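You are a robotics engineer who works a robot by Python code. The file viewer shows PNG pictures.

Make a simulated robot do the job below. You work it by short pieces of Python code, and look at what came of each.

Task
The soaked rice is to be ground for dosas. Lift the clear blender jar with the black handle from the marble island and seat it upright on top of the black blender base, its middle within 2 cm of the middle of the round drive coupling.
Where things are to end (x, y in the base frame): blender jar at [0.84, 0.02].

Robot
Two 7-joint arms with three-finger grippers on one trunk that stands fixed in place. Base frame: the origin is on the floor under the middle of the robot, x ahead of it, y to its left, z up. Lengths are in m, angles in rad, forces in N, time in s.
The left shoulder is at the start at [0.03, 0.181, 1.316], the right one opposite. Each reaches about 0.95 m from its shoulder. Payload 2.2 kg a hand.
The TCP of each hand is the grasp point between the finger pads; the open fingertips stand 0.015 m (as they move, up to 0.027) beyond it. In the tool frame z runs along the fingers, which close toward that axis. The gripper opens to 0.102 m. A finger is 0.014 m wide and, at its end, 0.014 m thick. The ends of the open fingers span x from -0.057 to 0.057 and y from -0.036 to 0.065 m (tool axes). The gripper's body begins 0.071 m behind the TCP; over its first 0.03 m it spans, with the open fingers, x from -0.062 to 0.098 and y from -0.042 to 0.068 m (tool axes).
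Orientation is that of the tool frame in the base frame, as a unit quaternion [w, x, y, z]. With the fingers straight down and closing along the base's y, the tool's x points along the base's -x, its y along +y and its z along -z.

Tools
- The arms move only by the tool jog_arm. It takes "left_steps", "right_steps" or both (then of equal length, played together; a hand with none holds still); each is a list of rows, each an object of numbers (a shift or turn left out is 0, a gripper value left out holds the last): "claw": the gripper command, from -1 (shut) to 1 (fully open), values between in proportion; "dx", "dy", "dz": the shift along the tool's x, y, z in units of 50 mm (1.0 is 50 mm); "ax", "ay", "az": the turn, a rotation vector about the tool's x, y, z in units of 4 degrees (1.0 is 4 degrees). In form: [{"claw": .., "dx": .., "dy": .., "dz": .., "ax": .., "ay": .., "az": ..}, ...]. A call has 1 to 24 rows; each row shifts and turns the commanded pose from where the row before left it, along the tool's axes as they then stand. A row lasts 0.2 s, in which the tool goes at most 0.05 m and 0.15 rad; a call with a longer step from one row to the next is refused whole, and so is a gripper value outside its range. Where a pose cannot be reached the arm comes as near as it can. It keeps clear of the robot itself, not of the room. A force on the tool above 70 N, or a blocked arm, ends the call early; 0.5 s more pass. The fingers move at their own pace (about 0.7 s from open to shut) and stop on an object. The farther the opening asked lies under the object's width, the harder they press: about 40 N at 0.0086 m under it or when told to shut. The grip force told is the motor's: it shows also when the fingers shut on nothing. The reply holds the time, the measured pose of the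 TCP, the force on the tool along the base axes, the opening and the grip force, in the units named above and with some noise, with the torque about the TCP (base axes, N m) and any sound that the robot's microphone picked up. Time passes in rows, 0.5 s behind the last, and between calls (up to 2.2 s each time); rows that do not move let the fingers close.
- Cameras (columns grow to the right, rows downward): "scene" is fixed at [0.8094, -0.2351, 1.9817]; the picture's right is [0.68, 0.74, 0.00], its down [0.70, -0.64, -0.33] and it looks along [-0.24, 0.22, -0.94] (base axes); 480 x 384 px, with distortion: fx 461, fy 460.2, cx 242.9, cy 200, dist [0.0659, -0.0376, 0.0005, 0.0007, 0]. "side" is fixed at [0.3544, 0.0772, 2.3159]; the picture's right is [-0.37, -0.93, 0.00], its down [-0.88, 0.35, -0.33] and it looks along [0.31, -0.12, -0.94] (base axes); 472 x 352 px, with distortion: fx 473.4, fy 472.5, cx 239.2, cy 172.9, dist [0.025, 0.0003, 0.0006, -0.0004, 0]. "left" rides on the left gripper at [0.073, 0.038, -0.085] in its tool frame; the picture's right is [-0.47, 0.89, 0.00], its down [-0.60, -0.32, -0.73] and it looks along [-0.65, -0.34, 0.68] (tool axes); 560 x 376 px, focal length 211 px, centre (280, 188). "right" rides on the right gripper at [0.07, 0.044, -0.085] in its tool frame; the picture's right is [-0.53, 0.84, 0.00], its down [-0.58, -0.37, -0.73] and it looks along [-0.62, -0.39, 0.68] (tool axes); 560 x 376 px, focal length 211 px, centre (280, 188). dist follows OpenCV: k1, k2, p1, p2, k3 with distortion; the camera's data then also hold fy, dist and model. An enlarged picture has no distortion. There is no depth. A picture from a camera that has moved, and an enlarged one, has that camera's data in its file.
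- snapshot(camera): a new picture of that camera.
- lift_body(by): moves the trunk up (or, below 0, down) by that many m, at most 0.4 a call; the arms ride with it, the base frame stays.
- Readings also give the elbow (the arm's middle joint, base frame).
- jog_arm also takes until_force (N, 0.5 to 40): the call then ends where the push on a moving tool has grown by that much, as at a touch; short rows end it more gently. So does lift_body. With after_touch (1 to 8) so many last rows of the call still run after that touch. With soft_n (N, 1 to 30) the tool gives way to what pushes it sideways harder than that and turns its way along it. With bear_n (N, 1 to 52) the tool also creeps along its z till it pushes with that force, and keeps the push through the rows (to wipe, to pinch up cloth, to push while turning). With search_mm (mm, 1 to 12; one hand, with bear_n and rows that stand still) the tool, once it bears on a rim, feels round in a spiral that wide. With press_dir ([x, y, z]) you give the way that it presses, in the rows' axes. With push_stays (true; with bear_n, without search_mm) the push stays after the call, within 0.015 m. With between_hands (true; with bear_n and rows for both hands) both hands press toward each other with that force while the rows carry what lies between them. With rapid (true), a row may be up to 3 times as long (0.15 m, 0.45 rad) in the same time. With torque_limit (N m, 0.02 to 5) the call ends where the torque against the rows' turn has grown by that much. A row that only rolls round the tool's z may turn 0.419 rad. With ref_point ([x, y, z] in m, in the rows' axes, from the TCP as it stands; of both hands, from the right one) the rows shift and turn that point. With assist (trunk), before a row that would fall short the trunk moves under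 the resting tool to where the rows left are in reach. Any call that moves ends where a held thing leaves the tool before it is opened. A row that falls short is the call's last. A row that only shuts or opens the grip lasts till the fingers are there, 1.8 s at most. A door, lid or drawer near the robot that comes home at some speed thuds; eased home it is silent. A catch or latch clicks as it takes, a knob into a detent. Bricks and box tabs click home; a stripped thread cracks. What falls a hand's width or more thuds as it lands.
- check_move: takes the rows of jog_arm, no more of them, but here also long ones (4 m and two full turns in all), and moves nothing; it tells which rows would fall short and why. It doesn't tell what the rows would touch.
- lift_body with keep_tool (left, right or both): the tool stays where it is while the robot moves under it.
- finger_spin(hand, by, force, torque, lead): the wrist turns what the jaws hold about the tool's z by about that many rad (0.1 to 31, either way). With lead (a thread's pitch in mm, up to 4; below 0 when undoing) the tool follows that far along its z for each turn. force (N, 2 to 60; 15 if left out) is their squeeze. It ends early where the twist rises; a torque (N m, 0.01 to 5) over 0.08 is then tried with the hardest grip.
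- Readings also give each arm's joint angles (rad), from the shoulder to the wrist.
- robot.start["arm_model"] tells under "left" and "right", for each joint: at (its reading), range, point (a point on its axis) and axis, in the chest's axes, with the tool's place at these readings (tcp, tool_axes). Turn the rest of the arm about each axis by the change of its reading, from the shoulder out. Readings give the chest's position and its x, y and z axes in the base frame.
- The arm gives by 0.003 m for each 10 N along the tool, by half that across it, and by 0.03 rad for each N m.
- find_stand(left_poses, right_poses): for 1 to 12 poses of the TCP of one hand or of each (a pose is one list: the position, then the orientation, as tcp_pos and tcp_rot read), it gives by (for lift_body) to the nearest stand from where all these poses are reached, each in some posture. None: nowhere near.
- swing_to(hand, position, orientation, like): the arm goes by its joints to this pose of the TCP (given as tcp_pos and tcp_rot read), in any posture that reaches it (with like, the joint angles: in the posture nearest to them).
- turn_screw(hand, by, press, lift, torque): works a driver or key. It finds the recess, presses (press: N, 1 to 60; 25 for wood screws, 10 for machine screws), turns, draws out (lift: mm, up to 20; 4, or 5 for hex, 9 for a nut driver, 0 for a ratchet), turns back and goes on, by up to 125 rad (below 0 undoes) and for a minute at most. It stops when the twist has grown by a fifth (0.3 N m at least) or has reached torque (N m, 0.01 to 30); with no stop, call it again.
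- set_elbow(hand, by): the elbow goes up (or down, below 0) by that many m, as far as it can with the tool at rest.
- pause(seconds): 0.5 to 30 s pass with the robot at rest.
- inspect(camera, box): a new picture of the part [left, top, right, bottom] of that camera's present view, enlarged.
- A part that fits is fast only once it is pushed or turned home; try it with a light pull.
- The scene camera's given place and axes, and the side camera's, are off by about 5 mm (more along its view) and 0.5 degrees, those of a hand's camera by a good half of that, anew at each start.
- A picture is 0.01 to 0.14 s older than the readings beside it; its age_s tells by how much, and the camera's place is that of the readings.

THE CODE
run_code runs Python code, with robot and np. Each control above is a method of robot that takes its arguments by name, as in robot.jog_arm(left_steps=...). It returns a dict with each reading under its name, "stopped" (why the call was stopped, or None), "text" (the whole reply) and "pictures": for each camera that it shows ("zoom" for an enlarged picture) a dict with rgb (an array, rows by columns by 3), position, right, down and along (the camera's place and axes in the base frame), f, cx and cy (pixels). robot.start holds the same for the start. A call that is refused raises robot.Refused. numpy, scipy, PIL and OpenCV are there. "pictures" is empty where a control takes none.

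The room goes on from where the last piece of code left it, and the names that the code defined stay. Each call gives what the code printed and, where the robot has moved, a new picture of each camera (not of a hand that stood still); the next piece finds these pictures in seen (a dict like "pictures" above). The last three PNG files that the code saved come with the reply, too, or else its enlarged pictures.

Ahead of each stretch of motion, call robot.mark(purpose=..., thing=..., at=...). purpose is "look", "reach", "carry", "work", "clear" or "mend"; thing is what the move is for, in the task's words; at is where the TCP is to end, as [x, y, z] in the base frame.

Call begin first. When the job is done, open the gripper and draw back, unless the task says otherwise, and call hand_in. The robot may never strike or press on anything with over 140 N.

Request:
begin()

```text
The code runs in /workdir/runs/start0.
clock: 0.0
left_tcp_pos: [0.5521, 0.1441, 1.4006]
left_tcp_rot: [-0.002, 0.0, 1.0, 0.0]
left_contact_force: [-0.7, -0.7, -0.4]
left_torque: [-0.03, -0.01, -0.01]
left_width: 0.0999
left_gripper_force: 0.0
left_joint angles: [-0.267, 0.452, -0.037, 1.382, -0.34, 1.447, 0.326]
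left_elbow: [0.2168, 0.2473, 1.6366]
right_tcp_pos: [0.4475, -0.2126, 1.446]
right_tcp_rot: [-0.001, 0.001, 1.0, -0.001]
right_contact_force: [0.4, -0.3, 0.0]
right_torque: [-0.03, -0.01, 0.01]
right_width: 0.0997
right_gripper_force: 0.0
right_joint angles: [-0.227, -0.04, 0.295, 1.45, -0.342, 1.52, 0.258]
right_elbow: [0.102, -0.2887, 1.6596]
trunk travel left (down, up): [-0.4, 0.14]
chest position: [0.0034, 0.0002, 1.3137]
chest axes: [[1.0, -0.0002, -0.0028], [0.0002, 1.0, 0.0003], [0.0028, -0.0003, 1.0]]
at 0 s; pictures: scene, right, left, side
```

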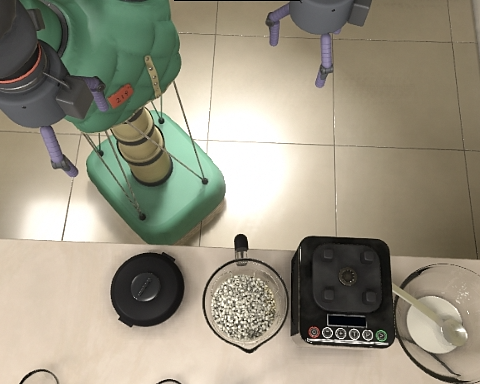

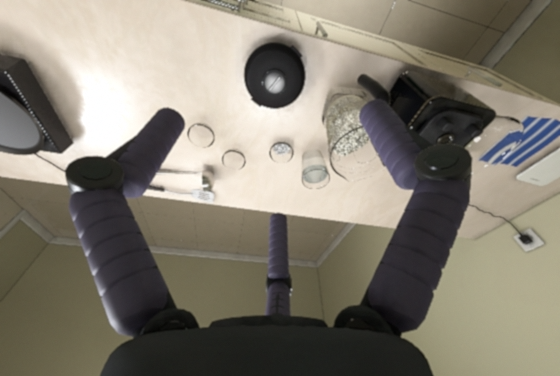

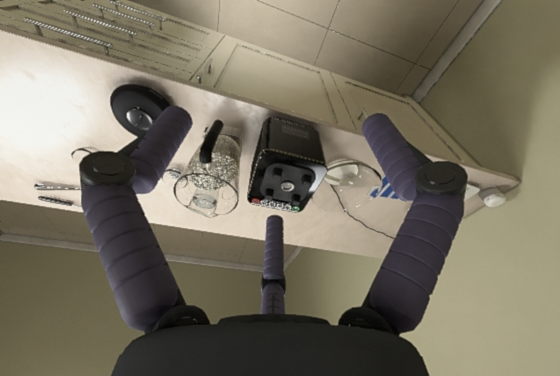

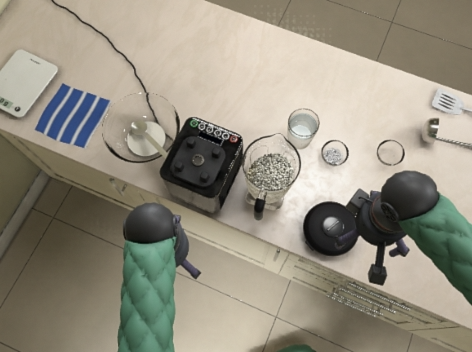

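```python
import pickle
print(robot.start.keys())
for k,v in robot.start['pictures'].items():
    print(k,{a:(b if a!='rgb' else b.shape) for a,b in v.items()})
print(robot.start['arm_model'])
from PIL import Image
Z={}
def insp(name,cam,box):
    r=robot.inspect(camera=cam,box=box)
    p=r['pictures']['zoom']
    Z[name]=p
    Image.fromarray(p['rgb']).save(name+'.png')
    print(name,{a:(b if a!='rgb' else b.shape) for a,b in p.items()})
    return p
insp('sc1','scene',[190,220,410,384])
insp('sd1','side',[150,100,320,240])
insp('lf1','left',[160,100,340,230])
```

```text
dict_keys(['stopped', 'text', 'clock', 'left_tcp_pos', 'left_tcp_rot', 'left_contact_force', 'left_torque', 'left_width', 'left_gripper_force', 'left_joint angles', 'left_elbow', 'right_tcp_pos', 'right_tcp_rot', 'right_contact_force', 'right_torque', 'right_width', 'right_gripper_force', 'right_joint angles', 'right_elbow', 'trunk travel left (down, up)', 'chest position', 'chest axes', 'pictures', 'arm_model'])
scene {'position': array([ 0.8094, -0.2351,  1.9817]), 'right': array([0.677 , 0.7359, 0.    ]), 'down': array([ 0.6953, -0.6396, -0.3278]), 'along': array([-0.2412,  0.2219, -0.9448]), 'f': 461.0, 'cx': 242.9, 'cy': 200.0, 'fy': 460.2, 'dist': array([ 0.0659, -0.0376,  0.0005,  0.0007,  0.    ]), 'model': 'radial', 'age_s': 0.047, 'rgb': (384, 480, 3)}
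right {'position': array([ 0.3788, -0.1678,  1.5335]), 'right': array([0.5347, 0.845 , 0.001 ]), 'down': array([ 0.577 , -0.366 ,  0.7301]), 'along': array([ 0.6174, -0.3899, -0.6833]), 'f': 210.8, 'cx': 280.0, 'cy': 188.0, 'age_s': 0.026, 'rgb': (376, 560, 3)}
left {'position': array([0.4786, 0.1843, 1.4829]), 'right': array([4.647e-01, 8.855e-01, 5.000e-04]), 'down': array([ 0.6046, -0.3177,  0.7305]), 'along': array([ 0.647 , -0.3391, -0.683 ]), 'f': 210.8, 'cx': 280.0, 'cy': 188.0, 'age_s': 0.029, 'rgb': (376, 560, 3)}
side {'position': array([0.3544, 0.0772, 2.3159]), 'right': array([-0.3684, -0.9297,  0.    ]), 'down': array([-0.8763,  0.3472, -0.3339]), 'along': array([ 0.3104, -0.123 , -0.9426]), 'f': 473.4, 'cx': 239.2, 'cy': 172.9, 'fy': 472.5, 'dist': array([ 0.025 ,  0.0003,  0.0006, -0.0004,  0.    ]), 'model': 'radial', 'age_s': 0.04, 'rgb': (352, 472, 3)}
{'left': {'at': [-0.26704, 0.45134, -0.03648, 1.3816, -0.34034, 1.4467, 0.32638], 'range': [[-2.25147, 2.25147], [-1.46608, 2.05949], [-0.45379, 1.65806], [0.03491, 2.56563], [-2.86234, 2.86234], [-2.00713, 2.00713], [-3.00197, 3.00197]], 'point': [[0.0268, 0.1241, -0.156], [0.0263, 0.1816, 0.0014], [0.1046, 0.2192, 0.1672], [0.2105, 0.2454, 0.324], [0.3227, 0.2207, 0.3464], [0.5437, 0.1459, 0.3184], [0.544, 0.1459, 0.2484]], 'axis': [[-0.0026, 0.3432, 0.9393], [0.2649, 0.906, -0.3303], [0.2649, 0.906, -0.3303], [0.2649, 0.906, -0.3303], [-0.9404, 0.3184, 0.1193], [0.3209, 0.9471, 0.0013], [-0.0046, 0.0002, 1.0]], 'slides': [False, False, False, False, False, False, False], 'tcp': [0.5447, 0.1459, 0.0899], 'tool_axes': [[-1.0, 0.0002, -0.0046], [0.0002, 1.0, -0.0002], [0.0046, -0.0002, -1.0]]}, 'right': {'at': [-0.22602, -0.04084, 0.29479, 1.44967, -0.34139, 1.52088, 0.25744], 'range': [[-2.25147, 2.25147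], [-1.46608, 2.05949], [-0.45379, 1.65806], [0.03491, 2.56563], [-2.86234, 2.86234], [-2.00713, 2.00713], [-3.00197, 3.00197]], 'point': [[0.0268, -0.1235, -0.1559], [0.0263, -0.1809, 0.0015], [0.0184, -0.2466, 0.1766], [0.0996, -0.2878, 0.3445], [0.2113, -0.2715, 0.3753], [0.4383, -0.2118, 0.3646], [0.4386, -0.2118, 0.2946]], 'axis': [[0.0026, 0.3427, -0.9395], [-0.2251, 0.9156, 0.3333], [-0.2251, 0.9156, 0.3333], [-0.2251, 0.9156, 0.3333], [0.9661, 0.2541, -0.0455], [-0.2544, 0.9671, -0.0013], [0.0046, -0.0001, -1.0]], 'slides': [False, False, False, False, False, False, False], 'tcp': [0.4393, -0.2118, 0.1361], 'tool_axes': [[-1.0, 0.0003, -0.0046], [0.0003, 1.0, -0.0001], [0.0046, -0.0001, -1.0]]}}
sc1 {'position': array([ 0.8094, -0.2351,  1.9817]), 'right': array([0.677 , 0.7359, 0.    ]), 'down': array([ 0.6953, -0.6396, -0.3278]), 'along': array([-0.2412,  0.2219, -0.9448]), 'f': 1013.0, 'cx': 116.0, 'cy': -30.3, 'age_s': 0.047, 'rgb': (384, 480, 3)}
sd1 {'position': array([0.3544, 0.0772, 2.3159]), 'right': array([-0.3684, -0.9297,  0.    ]), 'down': array([-0.8763,  0.3472, -0.3339]), 'along': array([ 0.3104, -0.123 , -0.9426]), 'f': 1184.7, 'cx': 246.4, 'cy': 182.6, 'age_s': 0.04, 'rgb': (351, 472, 3)}
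lf1 {'position': array([0.4786, 0.1843, 1.4829]), 'right': array([4.647e-01, 8.855e-01, 5.000e-04]), 'down': array([ 0.6046, -0.3177,  0.7305]), 'along': array([ 0.647 , -0.3391, -0.683 ]), 'f': 609.8, 'cx': 366.8, 'cy': 254.5, 'age_s': 0.029, 'rgb': (376, 560, 3)}
at 0 s; pictures: sc1.png, sd1.png, lf1.png
```

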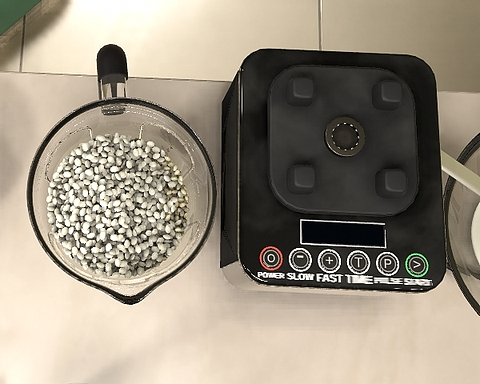

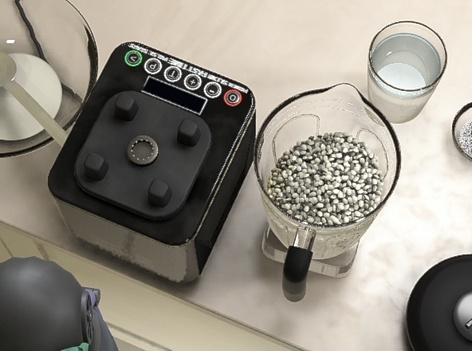

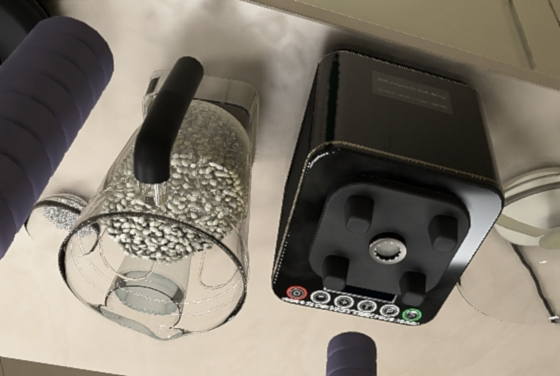

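```python
insp('sc2','scene',[195,225,300,360])
insp('sd2','side',[232,125,312,225])
insp('lf2','left',[168,112,252,222])
for n in ['sc2','sd2','lf2']:
    im=Image.fromarray(Z[n]['rgb']); im.resize((im.width*2,im.height*2),Image.LANCZOS).save(n+'_x2.png')
```

```text
sc2 {'position': array([ 0.8094, -0.2351,  1.9817]), 'right': array([0.677 , 0.7359, 0.    ]), 'down': array([ 0.6953, -0.6396, -0.3278]), 'along': array([-0.2412,  0.2219, -0.9448]), 'f': 1321.1, 'cx': 226.8, 'cy': -71.8, 'age_s': 0.047, 'rgb': (384, 480, 3)}
sd2 {'position': array([0.3544, 0.0772, 2.3159]), 'right': array([-0.3684, -0.9297,  0.    ]), 'down': array([-0.8763,  0.3472, -0.3339]), 'along': array([ 0.3104, -0.123 , -0.9426]), 'f': 1657.7, 'cx': 121.1, 'cy': 167.9, 'age_s': 0.04, 'rgb': (351, 472, 3)}
lf2 {'position': array([0.4786, 0.1843, 1.4829]), 'right': array([4.647e-01, 8.855e-01, 5.000e-04]), 'down': array([ 0.6046, -0.3177,  0.7305]), 'along': array([ 0.647 , -0.3391, -0.683 ]), 'f': 720.7, 'cx': 519.3, 'cy': 259.8, 'age_s': 0.029, 'rgb': (376, 560, 3)}
at 0 s; pictures: sc2_x2.png, sd2_x2.png, lf2_x2.png
```

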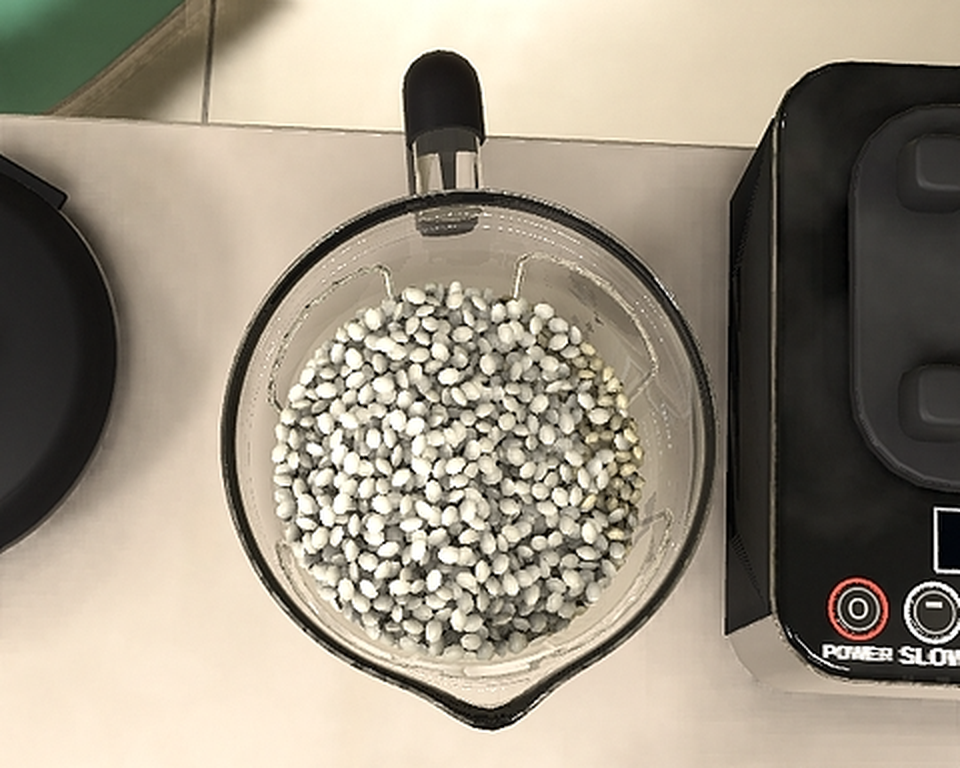

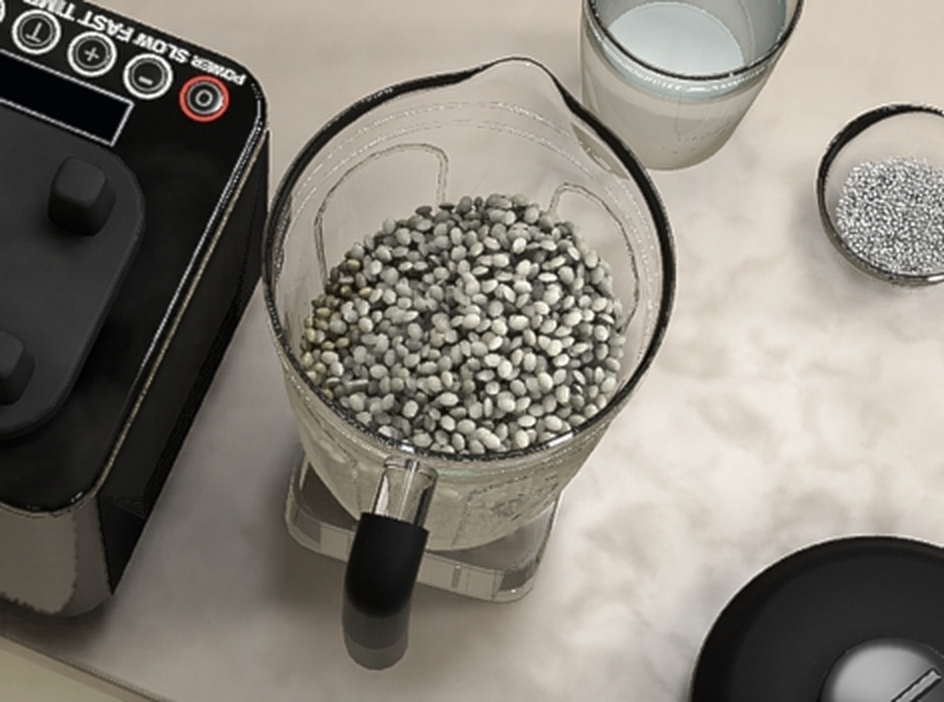

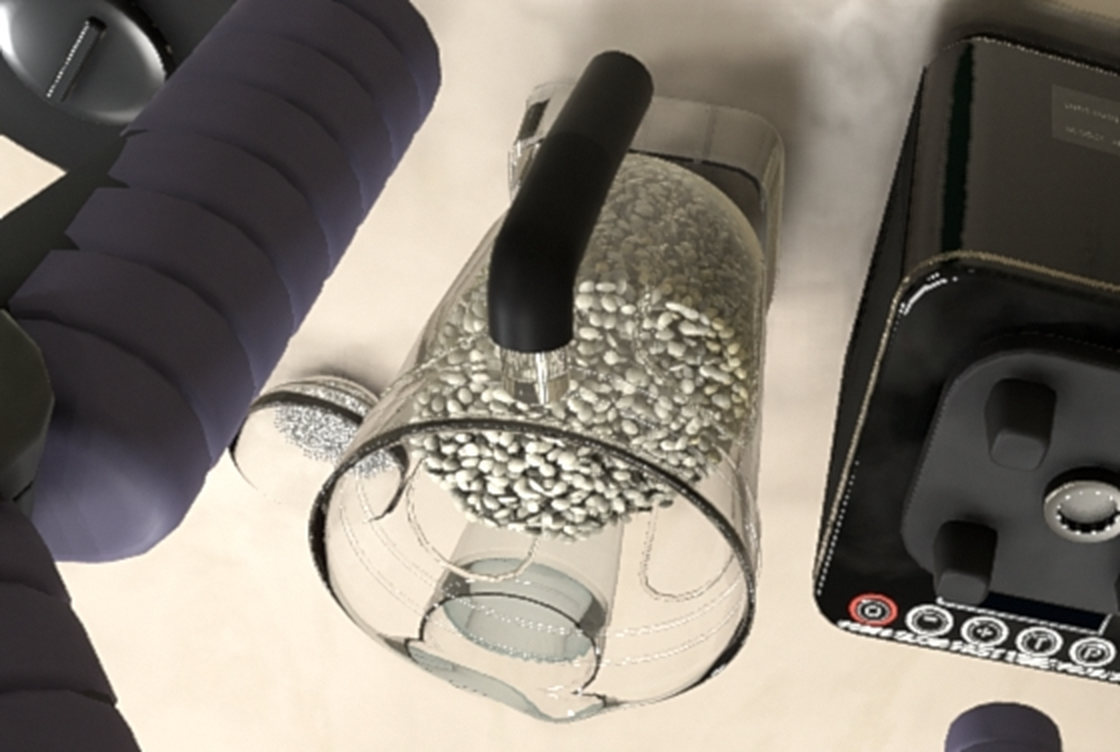

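```python
insp('sc3','scene',[285,228,400,355])
insp('sd3','side',[155,110,250,220])
insp('lf3','left',[243,110,335,220])
insp('rt2','right',[315,55,445,195])
for n in ['sc3','sd3','lf3']:
    im=Image.fromarray(Z[n]['rgb']); im.resize((im.width*2,im.height*2),Image.LANCZOS).save(n+'_x2.png')
```

```text
sc3 {'position': array([ 0.8094, -0.2351,  1.9817]), 'right': array([0.677 , 0.7359, 0.    ]), 'down': array([ 0.6953, -0.6396, -0.3278]), 'along': array([-0.2412,  0.2219, -0.9448]), 'f': 1402.3, 'cx': -60.7, 'cy': -84.7, 'age_s': 0.047, 'rgb': (384, 480, 3)}
sd3 {'position': array([0.3544, 0.0772, 2.3159]), 'right': array([-0.3684, -0.9297,  0.    ]), 'down': array([-0.8763,  0.3472, -0.3339]), 'along': array([ 0.3104, -0.123 , -0.9426]), 'f': 1507.0, 'cx': 352.5, 'cy': 200.6, 'age_s': 0.04, 'rgb': (351, 472, 3)}
lf3 {'position': array([0.4786, 0.1843, 1.4829]), 'right': array([4.647e-01, 8.855e-01, 5.000e-04]), 'down': array([ 0.6046, -0.3177,  0.7305]), 'along': array([ 0.647 , -0.3391, -0.683 ]), 'f': 720.7, 'cx': 249.2, 'cy': 266.6, 'age_s': 0.029, 'rgb': (376, 560, 3)}
rt2 {'position': array([ 0.3788, -0.1678,  1.5335]), 'right': array([0.5347, 0.845 , 0.001 ]), 'down': array([ 0.577 , -0.366 ,  0.7301]), 'along': array([ 0.6174, -0.3899, -0.6833]), 'f': 566.3, 'cx': 11.4, 'cy': 357.2, 'age_s': 0.026, 'rgb': (376, 560, 3)}
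at 0 s; pictures: sc3_x2.png, sd3_x2.png, lf3_x2.png
```

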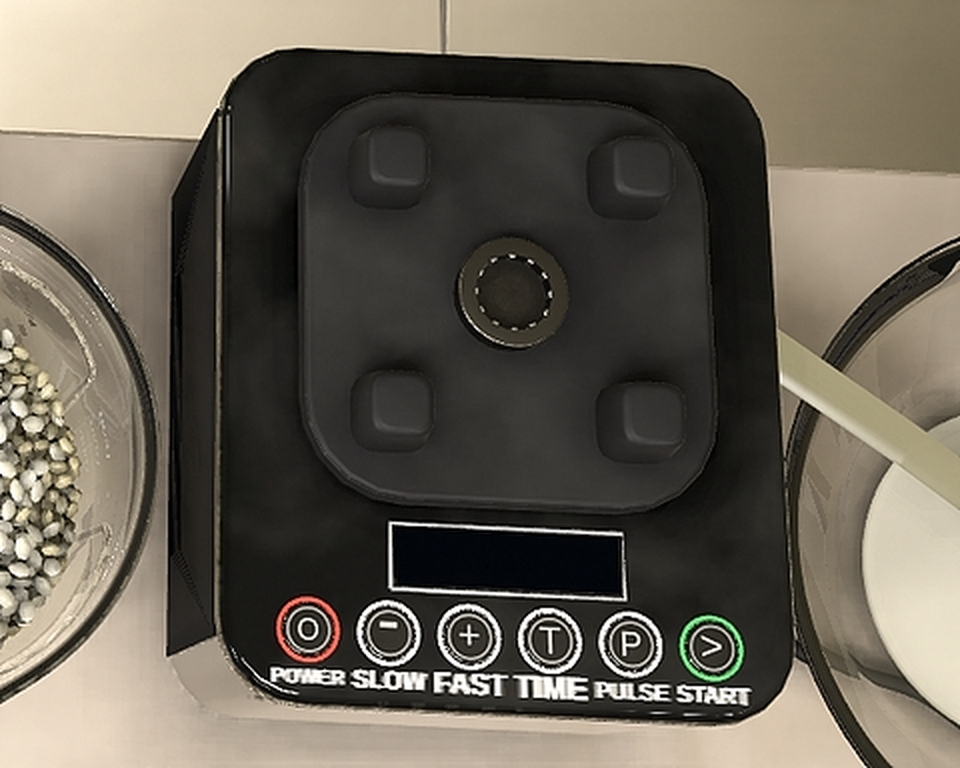

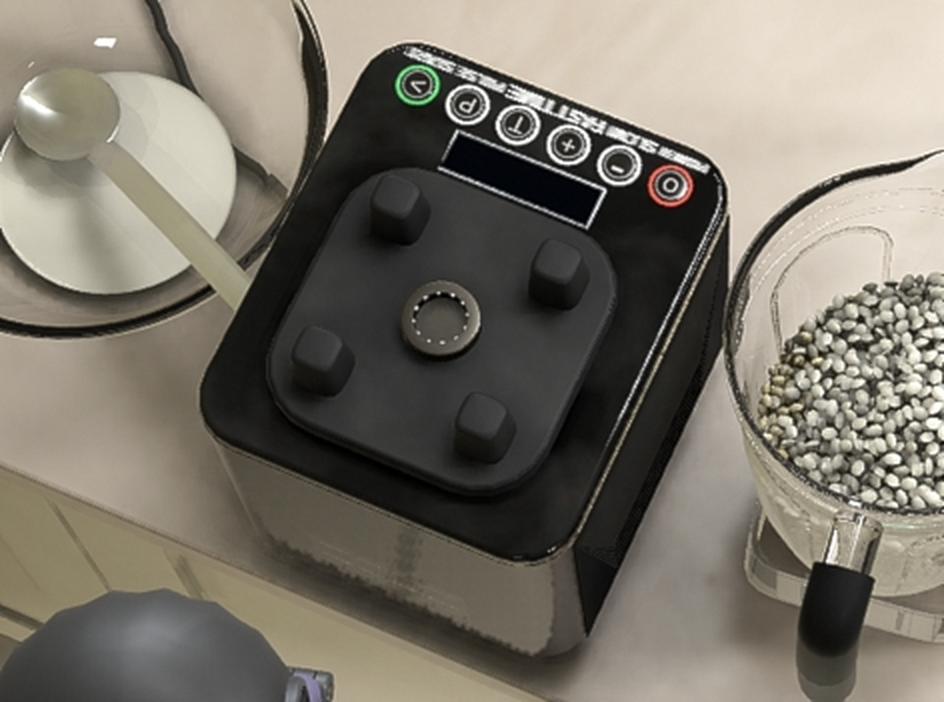

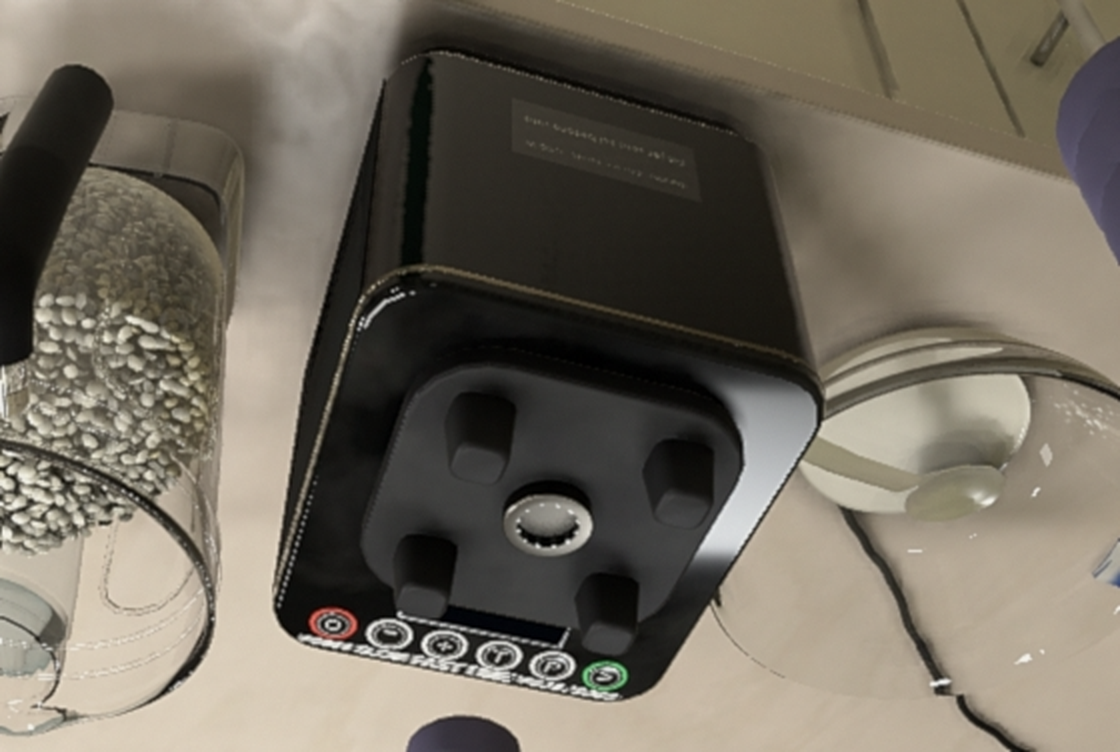

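```python
for n in ['rt2']:
    im=Image.fromarray(Z[n]['rgb']); im.resize((im.width*2,im.height*2),Image.LANCZOS).save(n+'_x2.png')
```

```text
at 0 s; pictures: rt2_x2.png
```

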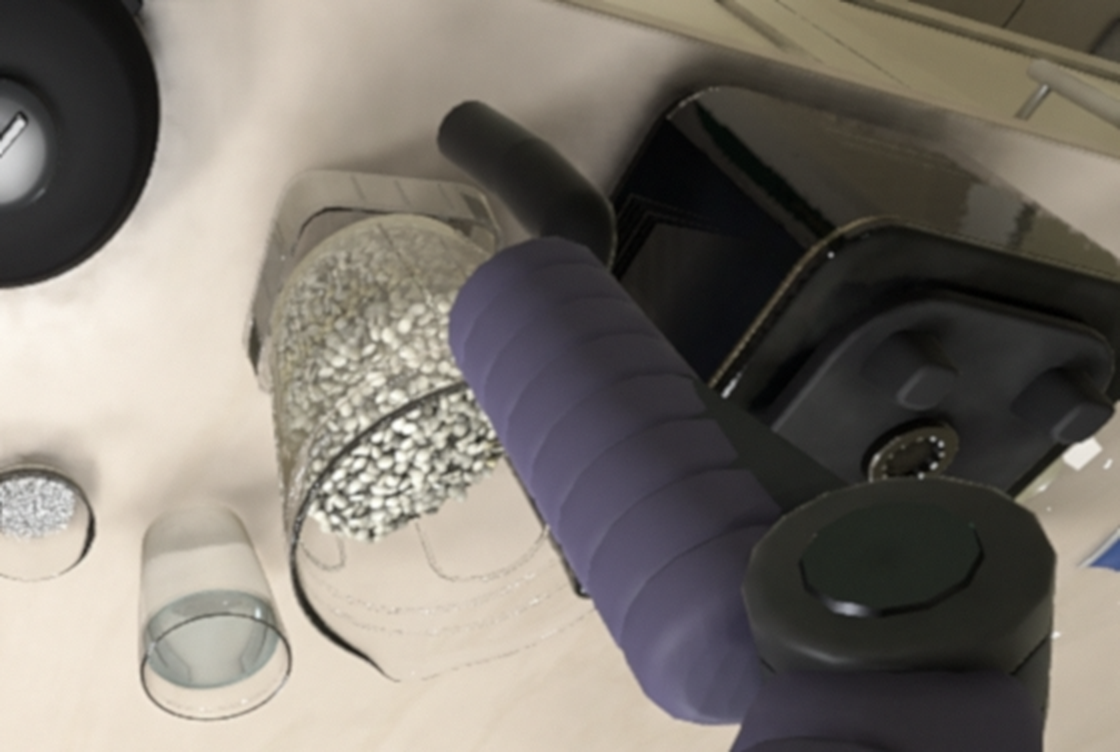

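```python
insp('lab','left',[278,118,314,144])
im=Image.fromarray(Z['lab']['rgb']).rotate(195,Image.BICUBIC); 
from PIL import ImageOps
im=ImageOps.autocontrast(im); im.resize((im.width*2,im.height*2),Image.LANCZOS).save('lab_r.png')
def ray(p,u,v,s=2):
    u=(u+0.5)/s-0.5; v=(v+0.5)/s-0.5
    d=p['along']+p['right']*(u-p['cx'])/p['f']+p['down']*(v-p['cy'])/p['f']
    return np.array(p['position']),d/np.linalg.norm(d)
def tri(obs,s=2):
    A=np.zeros((3,3));b=np.zeros(3);R=[]
    for n,u,v in obs:
        o,d=ray(Z[n],u,v,s);M=np.eye(3)-np.outer(d,d);A+=M;b+=M@o;R.append((o,M))
    x=np.linalg.solve(A,b)
    return x.round(4),[round(float(np.linalg.norm(M@(x-o))),4) for o,M in R]
def onz(n,u,v,z,s=2):
    o,d=ray(Z[n],u,v,s);return (o+d*(z-o[2])/d[2]).round(4)
def proj(p,X,s=2):
    X=np.array(X)-p['position'];z=X@p['along']
    u=p['cx']+p['f']*(X@p['right'])/z; v=p['cy']+p['f']*(X@p['down'])/z
    return np.array([(u+0.5)*s-0.5,(v+0.5)*s-0.5])
print('coupling',tri([('sc3',514,291),('sd3',440,317),('lf3',548,523),('rt2',914,455)]))
print('power',tri([('sc3',308,629),('sd3',670,185),('lf3',333,624)]))
print('start',tri([('sc3',711,648),('sd3',417,85),('lf3',605,675)]))
print('post near right(-y)',tri([('sc3',397,154),('sd3',481,414),('lf3',477,463),('rt2',925,387)]))
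print('post near left',tri([('sc3',642,165),('sd3',316,349),('lf3',681,508),('rt2',1080,423)]))
print('post far right',tri([('sc3',400,399),('sd3',556,262),('lf3',421,600)]))
print('post far left',tri([('sc3',652,411),('sd3',396,196),('lf3',608,634)]))
print('spout',tri([('sc2',493,728),('sd2',520,57),('lf2',560,721),('rt2',398,681)]))
print('handle black start top',tri([('sc2',446,128),('sd2',394,517),('lf2',534,351)]))
print('handle bottom',tri([('sd2',377,640),('lf2',620,82),('rt2',468,128)]))
```

```text
lab {'position': array([0.4786, 0.1843, 1.4829]), 'right': array([4.647e-01, 8.855e-01, 5.000e-04]), 'down': array([ 0.6046, -0.3177,  0.7305]), 'along': array([ 0.647 , -0.3391, -0.683 ]), 'f': 3049.1, 'cx': 48.6, 'cy': 1012.3, 'age_s': 0.029, 'rgb': (376, 560, 3)}
coupling (array([0.8332, 0.0136, 1.1072]), [0.001, 0.0035, 0.0054, 0.0015])
power (array([ 0.862 , -0.1028,  1.0905]), [0.0016, 0.0045, 0.0061])
start (array([ 0.949 , -0.0154,  1.0902]), [0.0021, 0.004, 0.0059])
post near right(-y) (array([0.7793, 0.0127, 1.1241]), [0.0015, 0.0032, 0.005, 0.0025])
post near left (array([0.8328, 0.0667, 1.1241]), [0.001, 0.0033, 0.0049, 0.003])
post far right (array([ 0.8316, -0.0398,  1.1254]), [0.0015, 0.0038, 0.0052])
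post far left (array([0.8855, 0.0138, 1.1243]), [0.0013, 0.0038, 0.0051])
spout (array([ 0.8111, -0.2182,  1.1413]), [0.0033, 0.0026, 0.0077, 0.0049])
handle black start top (array([ 0.662 , -0.1004,  1.1299]), [0.0023, 0.0052, 0.0073])
handle bottom (array([ 0.6572, -0.0985,  0.9738]), [0.0063, 0.006, 0.0002])
at 0 s; pictures: lab.png, lab_r.png
```

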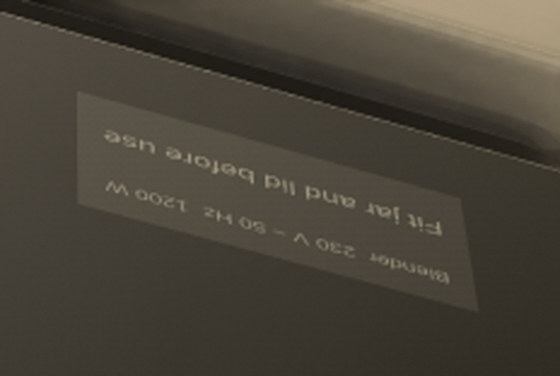

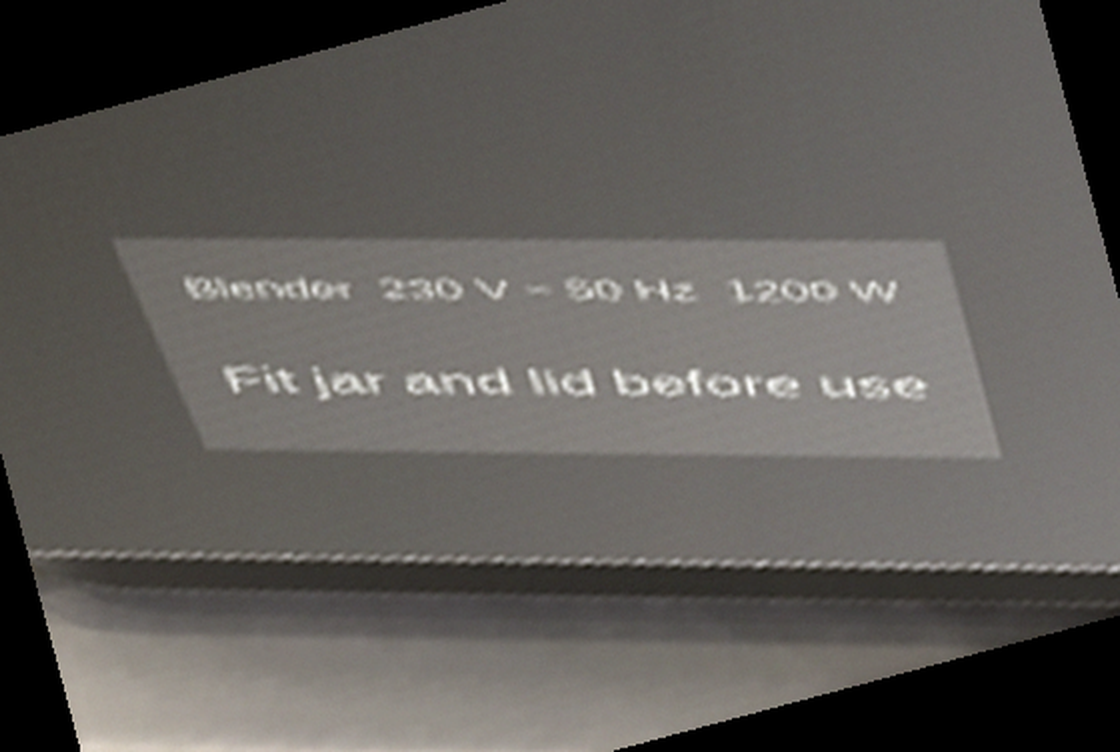

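```python
insp('sc4','scene',[0,0,200,200])
insp('sc5','scene',[250,0,380,100])
insp('sd4','side',[280,95,472,290])
for n in ['sc4','sc5','sd4']:
    im=Image.fromarray(Z[n]['rgb']); im.resize((im.width*2,im.height*2),Image.LANCZOS).save(n+'_x2.png')
```

```text
sc4 {'position': array([ 0.8094, -0.2351,  1.9817]), 'right': array([0.677 , 0.7359, 0.    ]), 'down': array([ 0.6953, -0.6396, -0.3278]), 'along': array([-0.2412,  0.2219, -0.9448]), 'f': 893.4, 'cx': 479.9, 'cy': 383.9, 'age_s': 0.047, 'rgb': (384, 480, 3)}
sc5 {'position': array([ 0.8094, -0.2351,  1.9817]), 'right': array([0.677 , 0.7359, 0.    ]), 'down': array([ 0.6953, -0.6396, -0.3278]), 'along': array([-0.2412,  0.2219, -0.9448]), 'f': 1715.9, 'cx': -25.9, 'cy': 737.4, 'age_s': 0.047, 'rgb': (384, 480, 3)}
sd4 {'position': array([0.3544, 0.0772, 2.3159]), 'right': array([-0.3684, -0.9297,  0.    ]), 'down': array([-0.8763,  0.3472, -0.3339]), 'along': array([ 0.3104, -0.123 , -0.9426]), 'f': 851.4, 'cx': 38.3, 'cy': 140.2, 'age_s': 0.04, 'rgb': (351, 472, 3)}
at 0 s; pictures: sc4_x2.png, sc5_x2.png, sd4_x2.png
```

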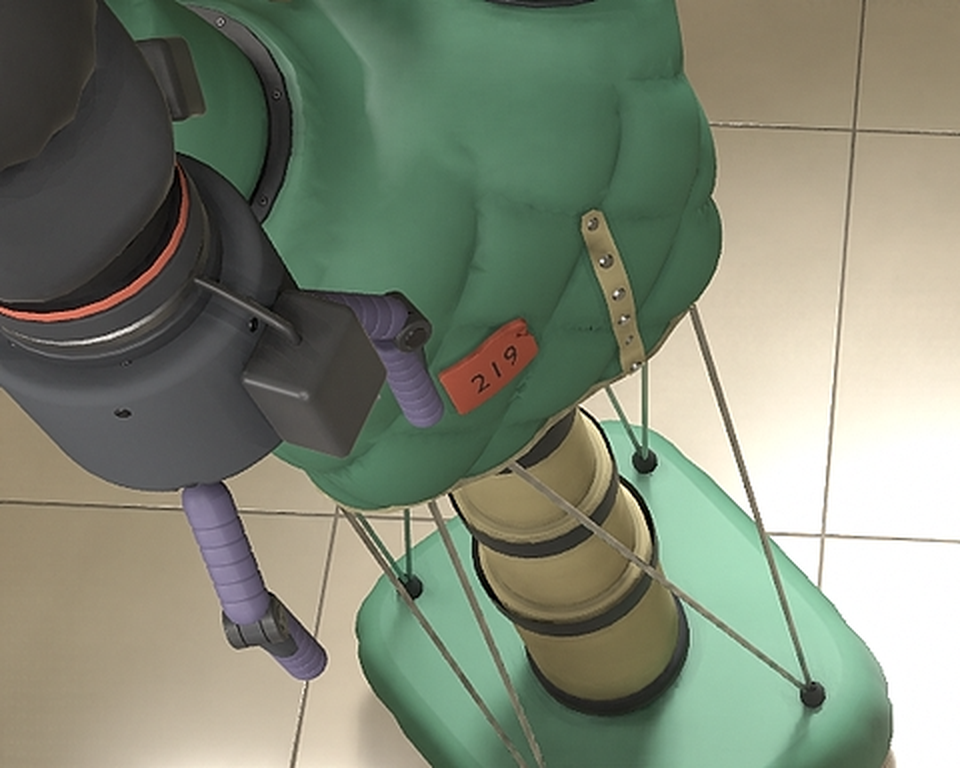

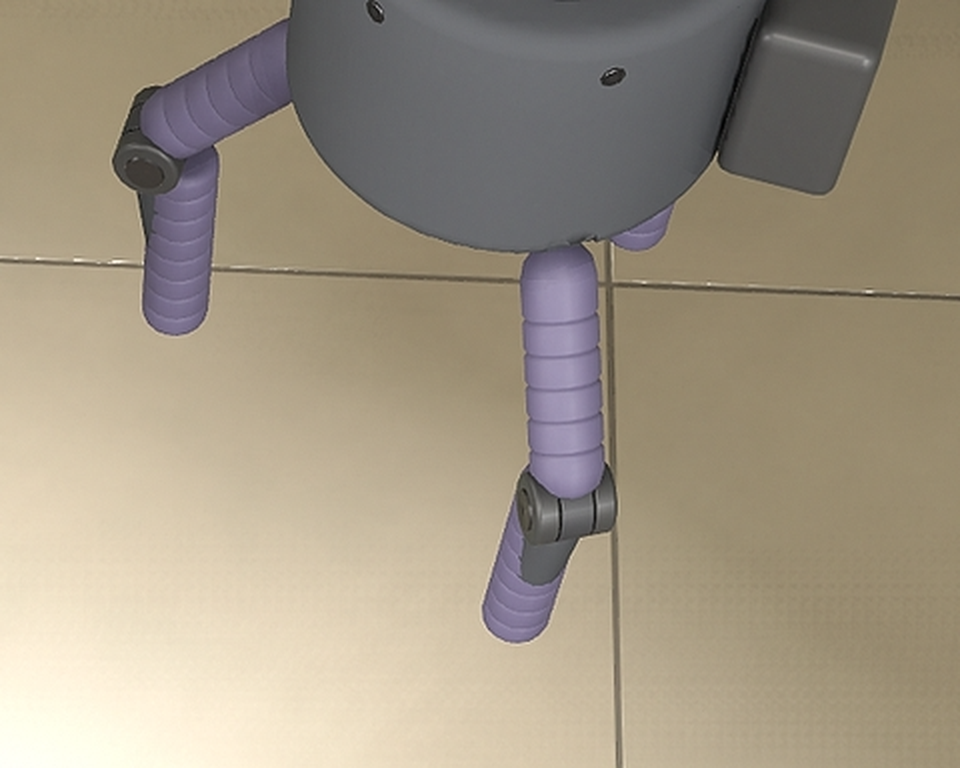

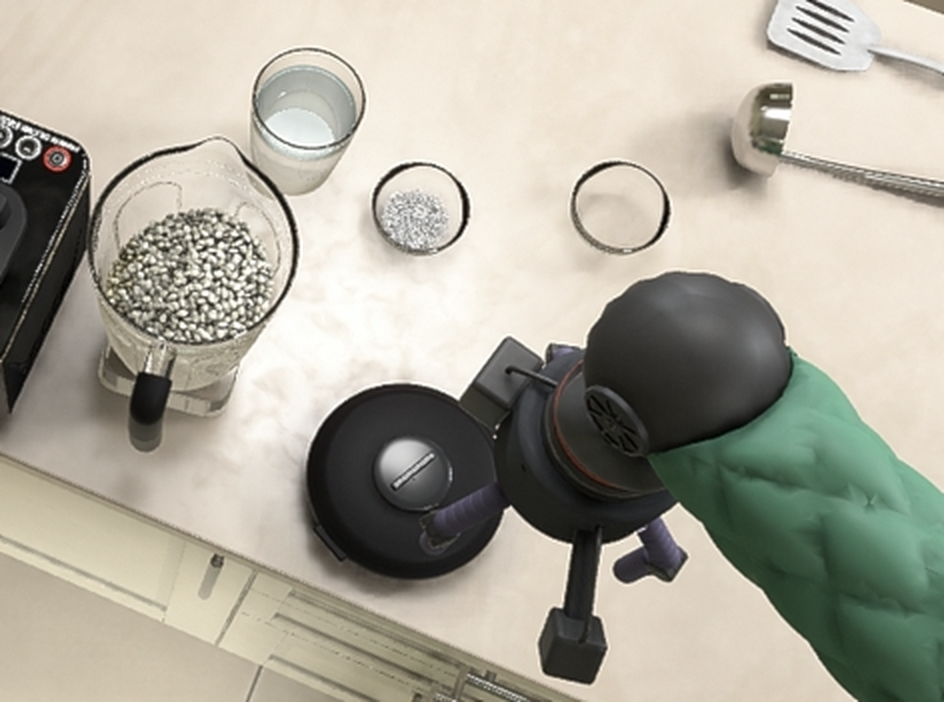

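```python
insp('sc6','scene',[100,240,200,335])
insp('rt3','right',[175,30,335,200])
insp('rt4','right',[345,62,400,112])
for n in ['sc6','rt3','rt4']:
    im=Image.fromarray(Z[n]['rgb']); im.resize((im.width*2,im.height*2),Image.LANCZOS).save(n+'_x2.png')
```

```text
sc6 {'position': array([ 0.8094, -0.2351,  1.9817]), 'right': array([0.677 , 0.7359, 0.    ]), 'down': array([ 0.6953, -0.6396, -0.3278]), 'along': array([-0.2412,  0.2219, -0.9448]), 'f': 1871.0, 'cx': 614.9, 'cy': -161.6, 'age_s': 0.047, 'rgb': (384, 480, 3)}
rt3 {'position': array([ 0.3788, -0.1678,  1.5335]), 'right': array([0.5347, 0.845 , 0.001 ]), 'down': array([ 0.577 , -0.366 ,  0.7301]), 'along': array([ 0.6174, -0.3899, -0.6833]), 'f': 466.3, 'cx': 335.3, 'cy': 349.5, 'age_s': 0.026, 'rgb': (376, 560, 3)}
rt4 {'position': array([ 0.3788, -0.1678,  1.5335]), 'right': array([0.5347, 0.845 , 0.001 ]), 'down': array([ 0.577 , -0.366 ,  0.7301]), 'along': array([ 0.6174, -0.3899, -0.6833]), 'f': 1585.5, 'cx': -415.6, 'cy': 947.5, 'age_s': 0.026, 'rgb': (376, 560, 3)}
at 0 s; pictures: sc6_x2.png, rt3_x2.png, rt4_x2.png
```

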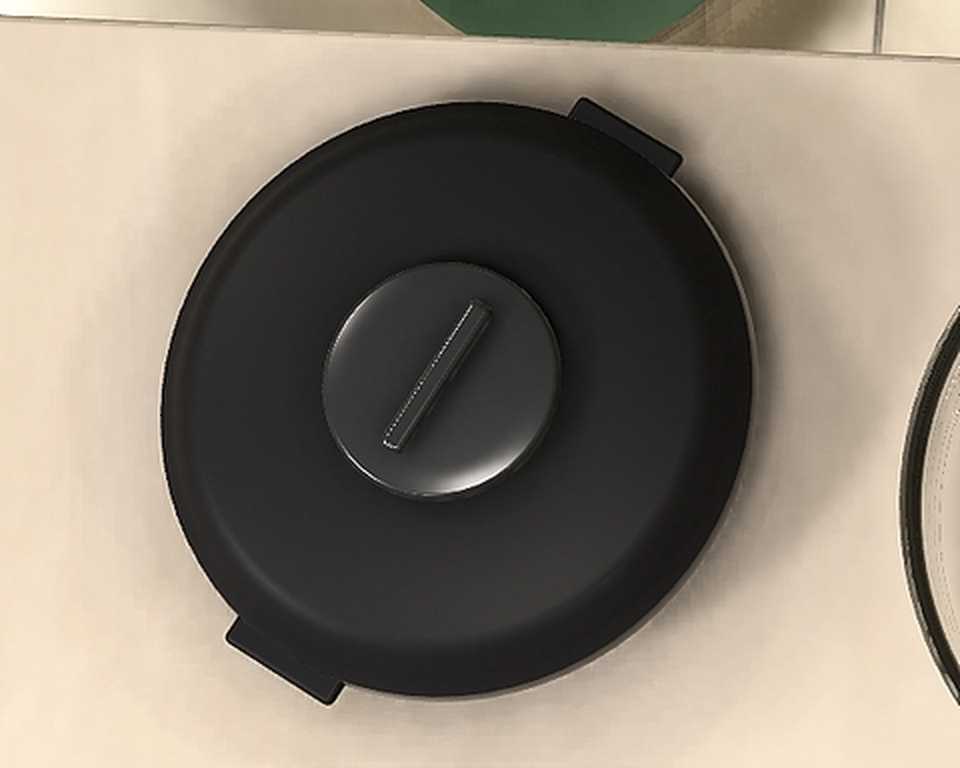

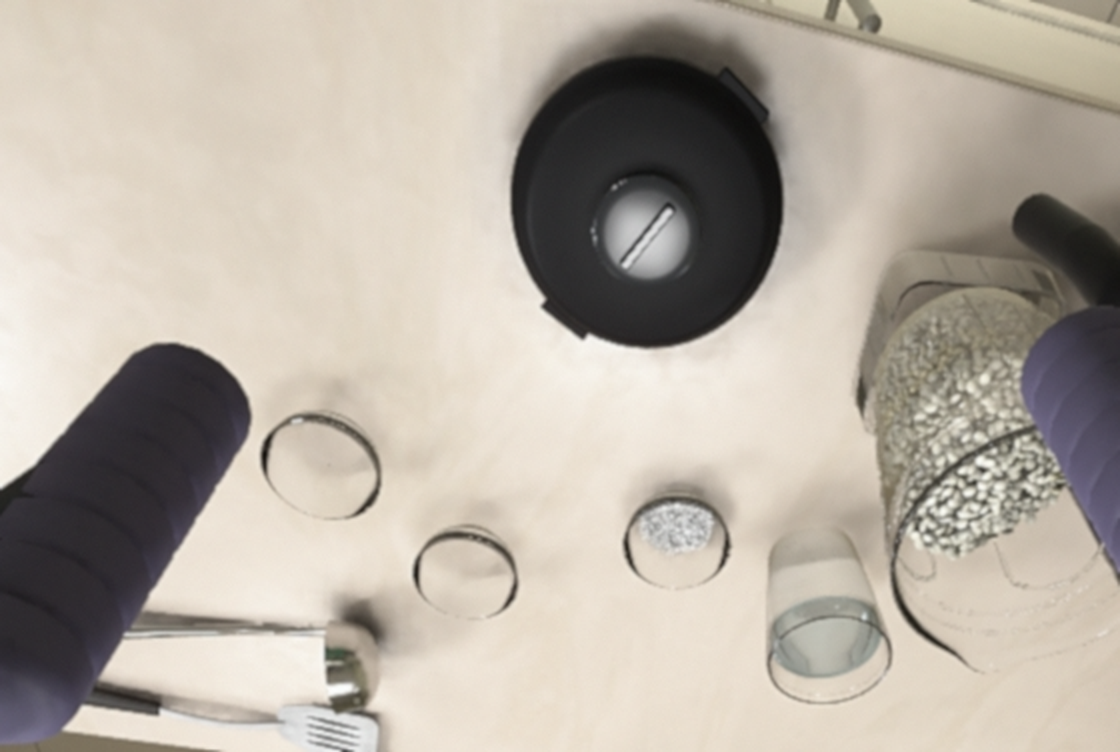

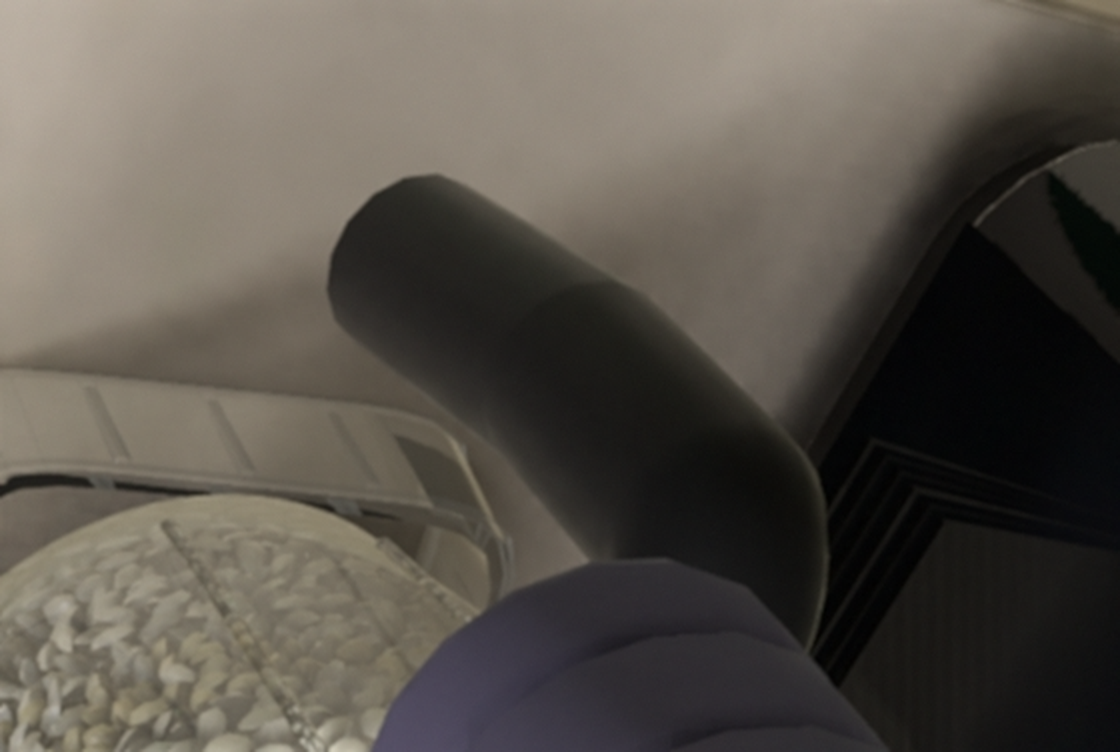

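```python
from scipy.spatial.transform import Rotation as Rot
from scipy.optimize import least_squares
def q2R(q): 
    return Rot.from_quat([q[1],q[2],q[3],q[0]]).as_matrix()
def R2q(R):
    q=Rot.from_matrix(R).as_quat(); return np.array([q[3],q[0],q[1],q[2]])
S=robot.start
def fing(hand,k,rd=S,z=0.008):
    r=rd[hand+'_width']/2+0.007
    a={'A':90,'B':-30,'C':210}[k]*np.pi/180
    return np.array(rd[hand+'_tcp_pos'])+q2R(rd[hand+'_tcp_rot'])@np.array([r*np.cos(a),r*np.sin(a),z])
for k in 'ABC':
    print(k,'sc5',proj(Z['sc5'],fing('left',k)).round(),'sc4',proj(Z['sc4'],fing('right',k)).round(),'sd4',proj(Z['sd4'],fing('right',k)).round(),'rt3',proj(Z['rt3'],fing('right',k)).round(),'rt2',proj(Z['rt2'],fing('right',k)).round(),'lf2',proj(Z['lf2'],fing('left',k)).round(),'lf3',proj(Z['lf3'],fing('left',k)).round())
```

```text
A sc5 [653. 205.] sc4 [421. 410.] sd4 [428. 532.] rt3 [1095.  387.] rt2 [538. 336.] lf2 [1720.  146.] lf3 [1180.  160.]
B sc5 [193. 290.] sc4 [134. 464.] sd4 [618. 560.] rt3 [216. 420.] rt2 [-529.  376.] lf2 [327.  98.] lf3 [-213.  112.]
C sc5 [536. 594.] sc4 [303. 661.] sd4 [532. 389.] rt3 [676. 840.] rt2 [ 30. 885.] lf2 [1006.  782.] lf3 [466. 796.]
at 0 s; pictures: none, as the robot has not moved
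```

```python
camof=lambda n:{'sc':0,'sd':1,'lf':2,'rt':3}[n[:2]]
PTS={
'coup':[('sc3',514,291),('sd3',440,317),('lf3',548,523),('rt2',914,455)],
'power':[('sc3',308,629),('sd3',670,185),('lf3',333,624)],
'minus':[('sc3',388,633),('sd3',619,165),('lf3',389,635)],
'plus':[('sc3',469,636),('sd3',568,144),('lf3',444,646)],
'T':[('sc3',549,640),('sd3',517,124),('lf3',498,656)],
'P':[('sc3',630,644),('sd3',467,104),('lf3',552,666)],
'start':[('sc3',711,648),('sd3',417,85),('lf3',605,675)],
'p1':[('sc3',397,154),('sd3',481,414),('lf3',477,463),('rt2',925,387)],
'p2':[('sc3',642,165),('sd3',316,349),('lf3',681,508),('rt2',1080,423)],
'p3':[('sc3',400,399),('sd3',556,262),('lf3',421,600)],
'p4':[('sc3',652,411),('sd3',396,196),('lf3',608,634)],
'ribA':[('sc6',482,305),('rt3',671,206),('sd4',392,486),('lf2',97,22)],
'ribB':[('sc6',392,444),('rt3',625,265),('sd4',433,455),('lf2',52,98)],
'bowl1':[('sd4',421,208),('rt3',677,542)],
'bowl2':[('sd4',620,207),('rt3',466,574)],
'glass':[('sd4',308,102),('rt3',829,658),('lf2',511,648)],
}
KN=[('sc5',641,220,fing('left','A')),('sc5',175,302,fing('left','B')),('sc5',516,610,fing('left','C')),('sc4',424,410,fing('right','A')),('sc4',308,660,fing('right','C')),('sd4',628,571,fing('right','B'))]
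names=list(PTS)
def corr(p,c):
    Rm=Rot.from_rotvec(c[3:]).as_matrix()
    q=dict(p); q['position']=p['position']+c[:3]
    for a in('right','down','along'): q[a]=Rm@p[a]
    return q
sig=np.array([[.005]*3+[.006]*3]*2+[[.003]*3+[.004]*3]*2)
def res(x):
    C=x[:24].reshape(4,6);P=x[24:].reshape(-1,3);r=list((C/sig).ravel())
    for i,n in enumerate(names):
        for cn,u,v in PTS[n]:
            p=corr(Z[cn],C[camof(cn)]); base=[461,473,211,211][camof(cn)]
            s=2*p['f']/base*0.3
            r+=list((proj(p,P[i])-[u,v])/s)
    for cn,u,v,X in KN:
        p=corr(Z[cn],C[camof(cn)]); s=2*p['f']/461*1.0
        r+=list((proj(p,X)-[u,v])/s)
    r+=list((P[0,:2]-[0.84,0.02])/0.003)
    for a,b in[('power','start'),('p1','p4'),('p2','p3'),('ribA','ribB'),('bowl1','bowl2')]:
        r.append((P[names.index(a),2]-P[names.index(b),2])/0.001)
    return np.array(r)
x0=np.concatenate([np.zeros(24)]+[tri(PTS[n])[0] for n in names])
sol=least_squares(res,x0,loss='soft_l1')
CC=sol.x[:24].reshape(4,6);P=sol.x[24:].reshape(-1,3)
np.set_printoptions(precision=4,suppress=True,linewidth=150)
print(CC); print(np.round(res(sol.x),1))
for n,p in zip(names,P):print(n,p)
cov=np.linalg.inv(sol.jac.T@sol.jac);print(np.sqrt(np.diag(cov))[24:27])
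Z0=dict(Z)
for n in list(Z): 
    if n!='lab': Z[n]=corr(Z0[n],CC[camof(n)])
print('spout',tri([('sc2',493,728),('sd2',520,57),('lf2',560,721),('rt2',398,681)]))
print('handle black start top',tri([('sc2',446,128),('sd2',394,517),('lf2',534,351)]))
print('handle bottom',tri([('sd2',377,640),('lf2',620,82),('rt2',468,128)]))
```

```text
[[ 0.0011 -0.0005  0.0081  0.0013 -0.0053  0.0033]
 [ 0.0009  0.002   0.0026  0.001  -0.0039  0.0027]
 [-0.0007  0.0017  0.0038  0.0012  0.0027 -0.0054]
 [ 0.0017  0.0027  0.0008  0.0012 -0.0021  0.0034]]
[ 0.2 -0.1  1.6  0.2 -0.9  0.6  0.2  0.4  0.5  0.2 -0.7  0.4 -0.2  0.6  1.3  0.3  0.7 -1.4  0.6  0.9  0.3  0.3 -0.5  0.9  0.1 -0.4 -0.9  0.9  0.5
 -0.  -1.3  1.6  0.   0.  -0.  -0.2 -0.1 -0.3  0.1 -0.2  0.1 -0.4 -0.2 -0.3  0.  -0.1  0.1 -0.2 -0.  -0.1  0.1 -0.1  0.4 -0.2  0.1 -0.1  0.1 -0.1
  0.1 -0.2 -0.1 -0.2 -0.1 -0.2 -0.1 -0.5 -0.1 -0.1  0.   0.7  0.1  1.   0.1  0.4  0.1 -0.3 -0.4  0.3  0.5 -0.4  0.3  0.2  0.5 -0.4  0.1  0.1  0.2
  0.3  0.1 -0.1 -0.3  0.2 -0.5  0.6  0.1  0.9  0.6  0.3  0.8 -0.1  0.4  1.2 -1.3  1.  -0.3 -0.  -0.7  0.1 -0.4 -0.5  0.7 -0.9 -0.6 -0.1 -0.8 -0.
  0.2  0.3  0.3  0.3  0.2 -0.8  0.8 -0.4 -0.6 -0.4 -0.4 -0.1  1.1 -0.1  0.6 -0.7 -0.4  0.2 -0.8 -0.4 -0.4 -0.8 -0.9 -1.1  0.1  0.3 -0.2 -0.6  0.1]
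coup [0.8372 0.0166 1.1079]
power [ 0.867  -0.1018  1.0895]
minus [ 0.8845 -0.0844  1.0897]
plus [ 0.902  -0.0667  1.0903]
T [ 0.9195 -0.0491  1.0901]
P [ 0.9372 -0.0315  1.0899]
start [ 0.9549 -0.0138  1.0894]
p1 [0.7827 0.0155 1.1249]
p2 [0.8367 0.0697 1.1249]
p3 [ 0.8362 -0.0383  1.1251]
p4 [0.8904 0.0158 1.1246]
ribA [ 0.5494 -0.2683  0.9616]
ribB [ 0.562  -0.3102  0.9622]
bowl1 [ 0.7698 -0.4028  0.9371]
bowl2 [ 0.7062 -0.5656  0.937 ]
glass [ 0.8632 -0.3245  1.0303]
[0.002  0.0017 0.004 ]
spout (array([ 0.8149, -0.2165,  1.1419]), [0.0017, 0.0021, 0.0009, 0.0021])
handle black start top (array([ 0.665 , -0.0993,  1.1302]), [0.0014, 0.0009, 0.0021])
handle bottom (array([ 0.6582, -0.0951,  0.9788]), [0.0013, 0.0008, 0.0006])
at 0 s; pictures: none, as the robot has not moved
```

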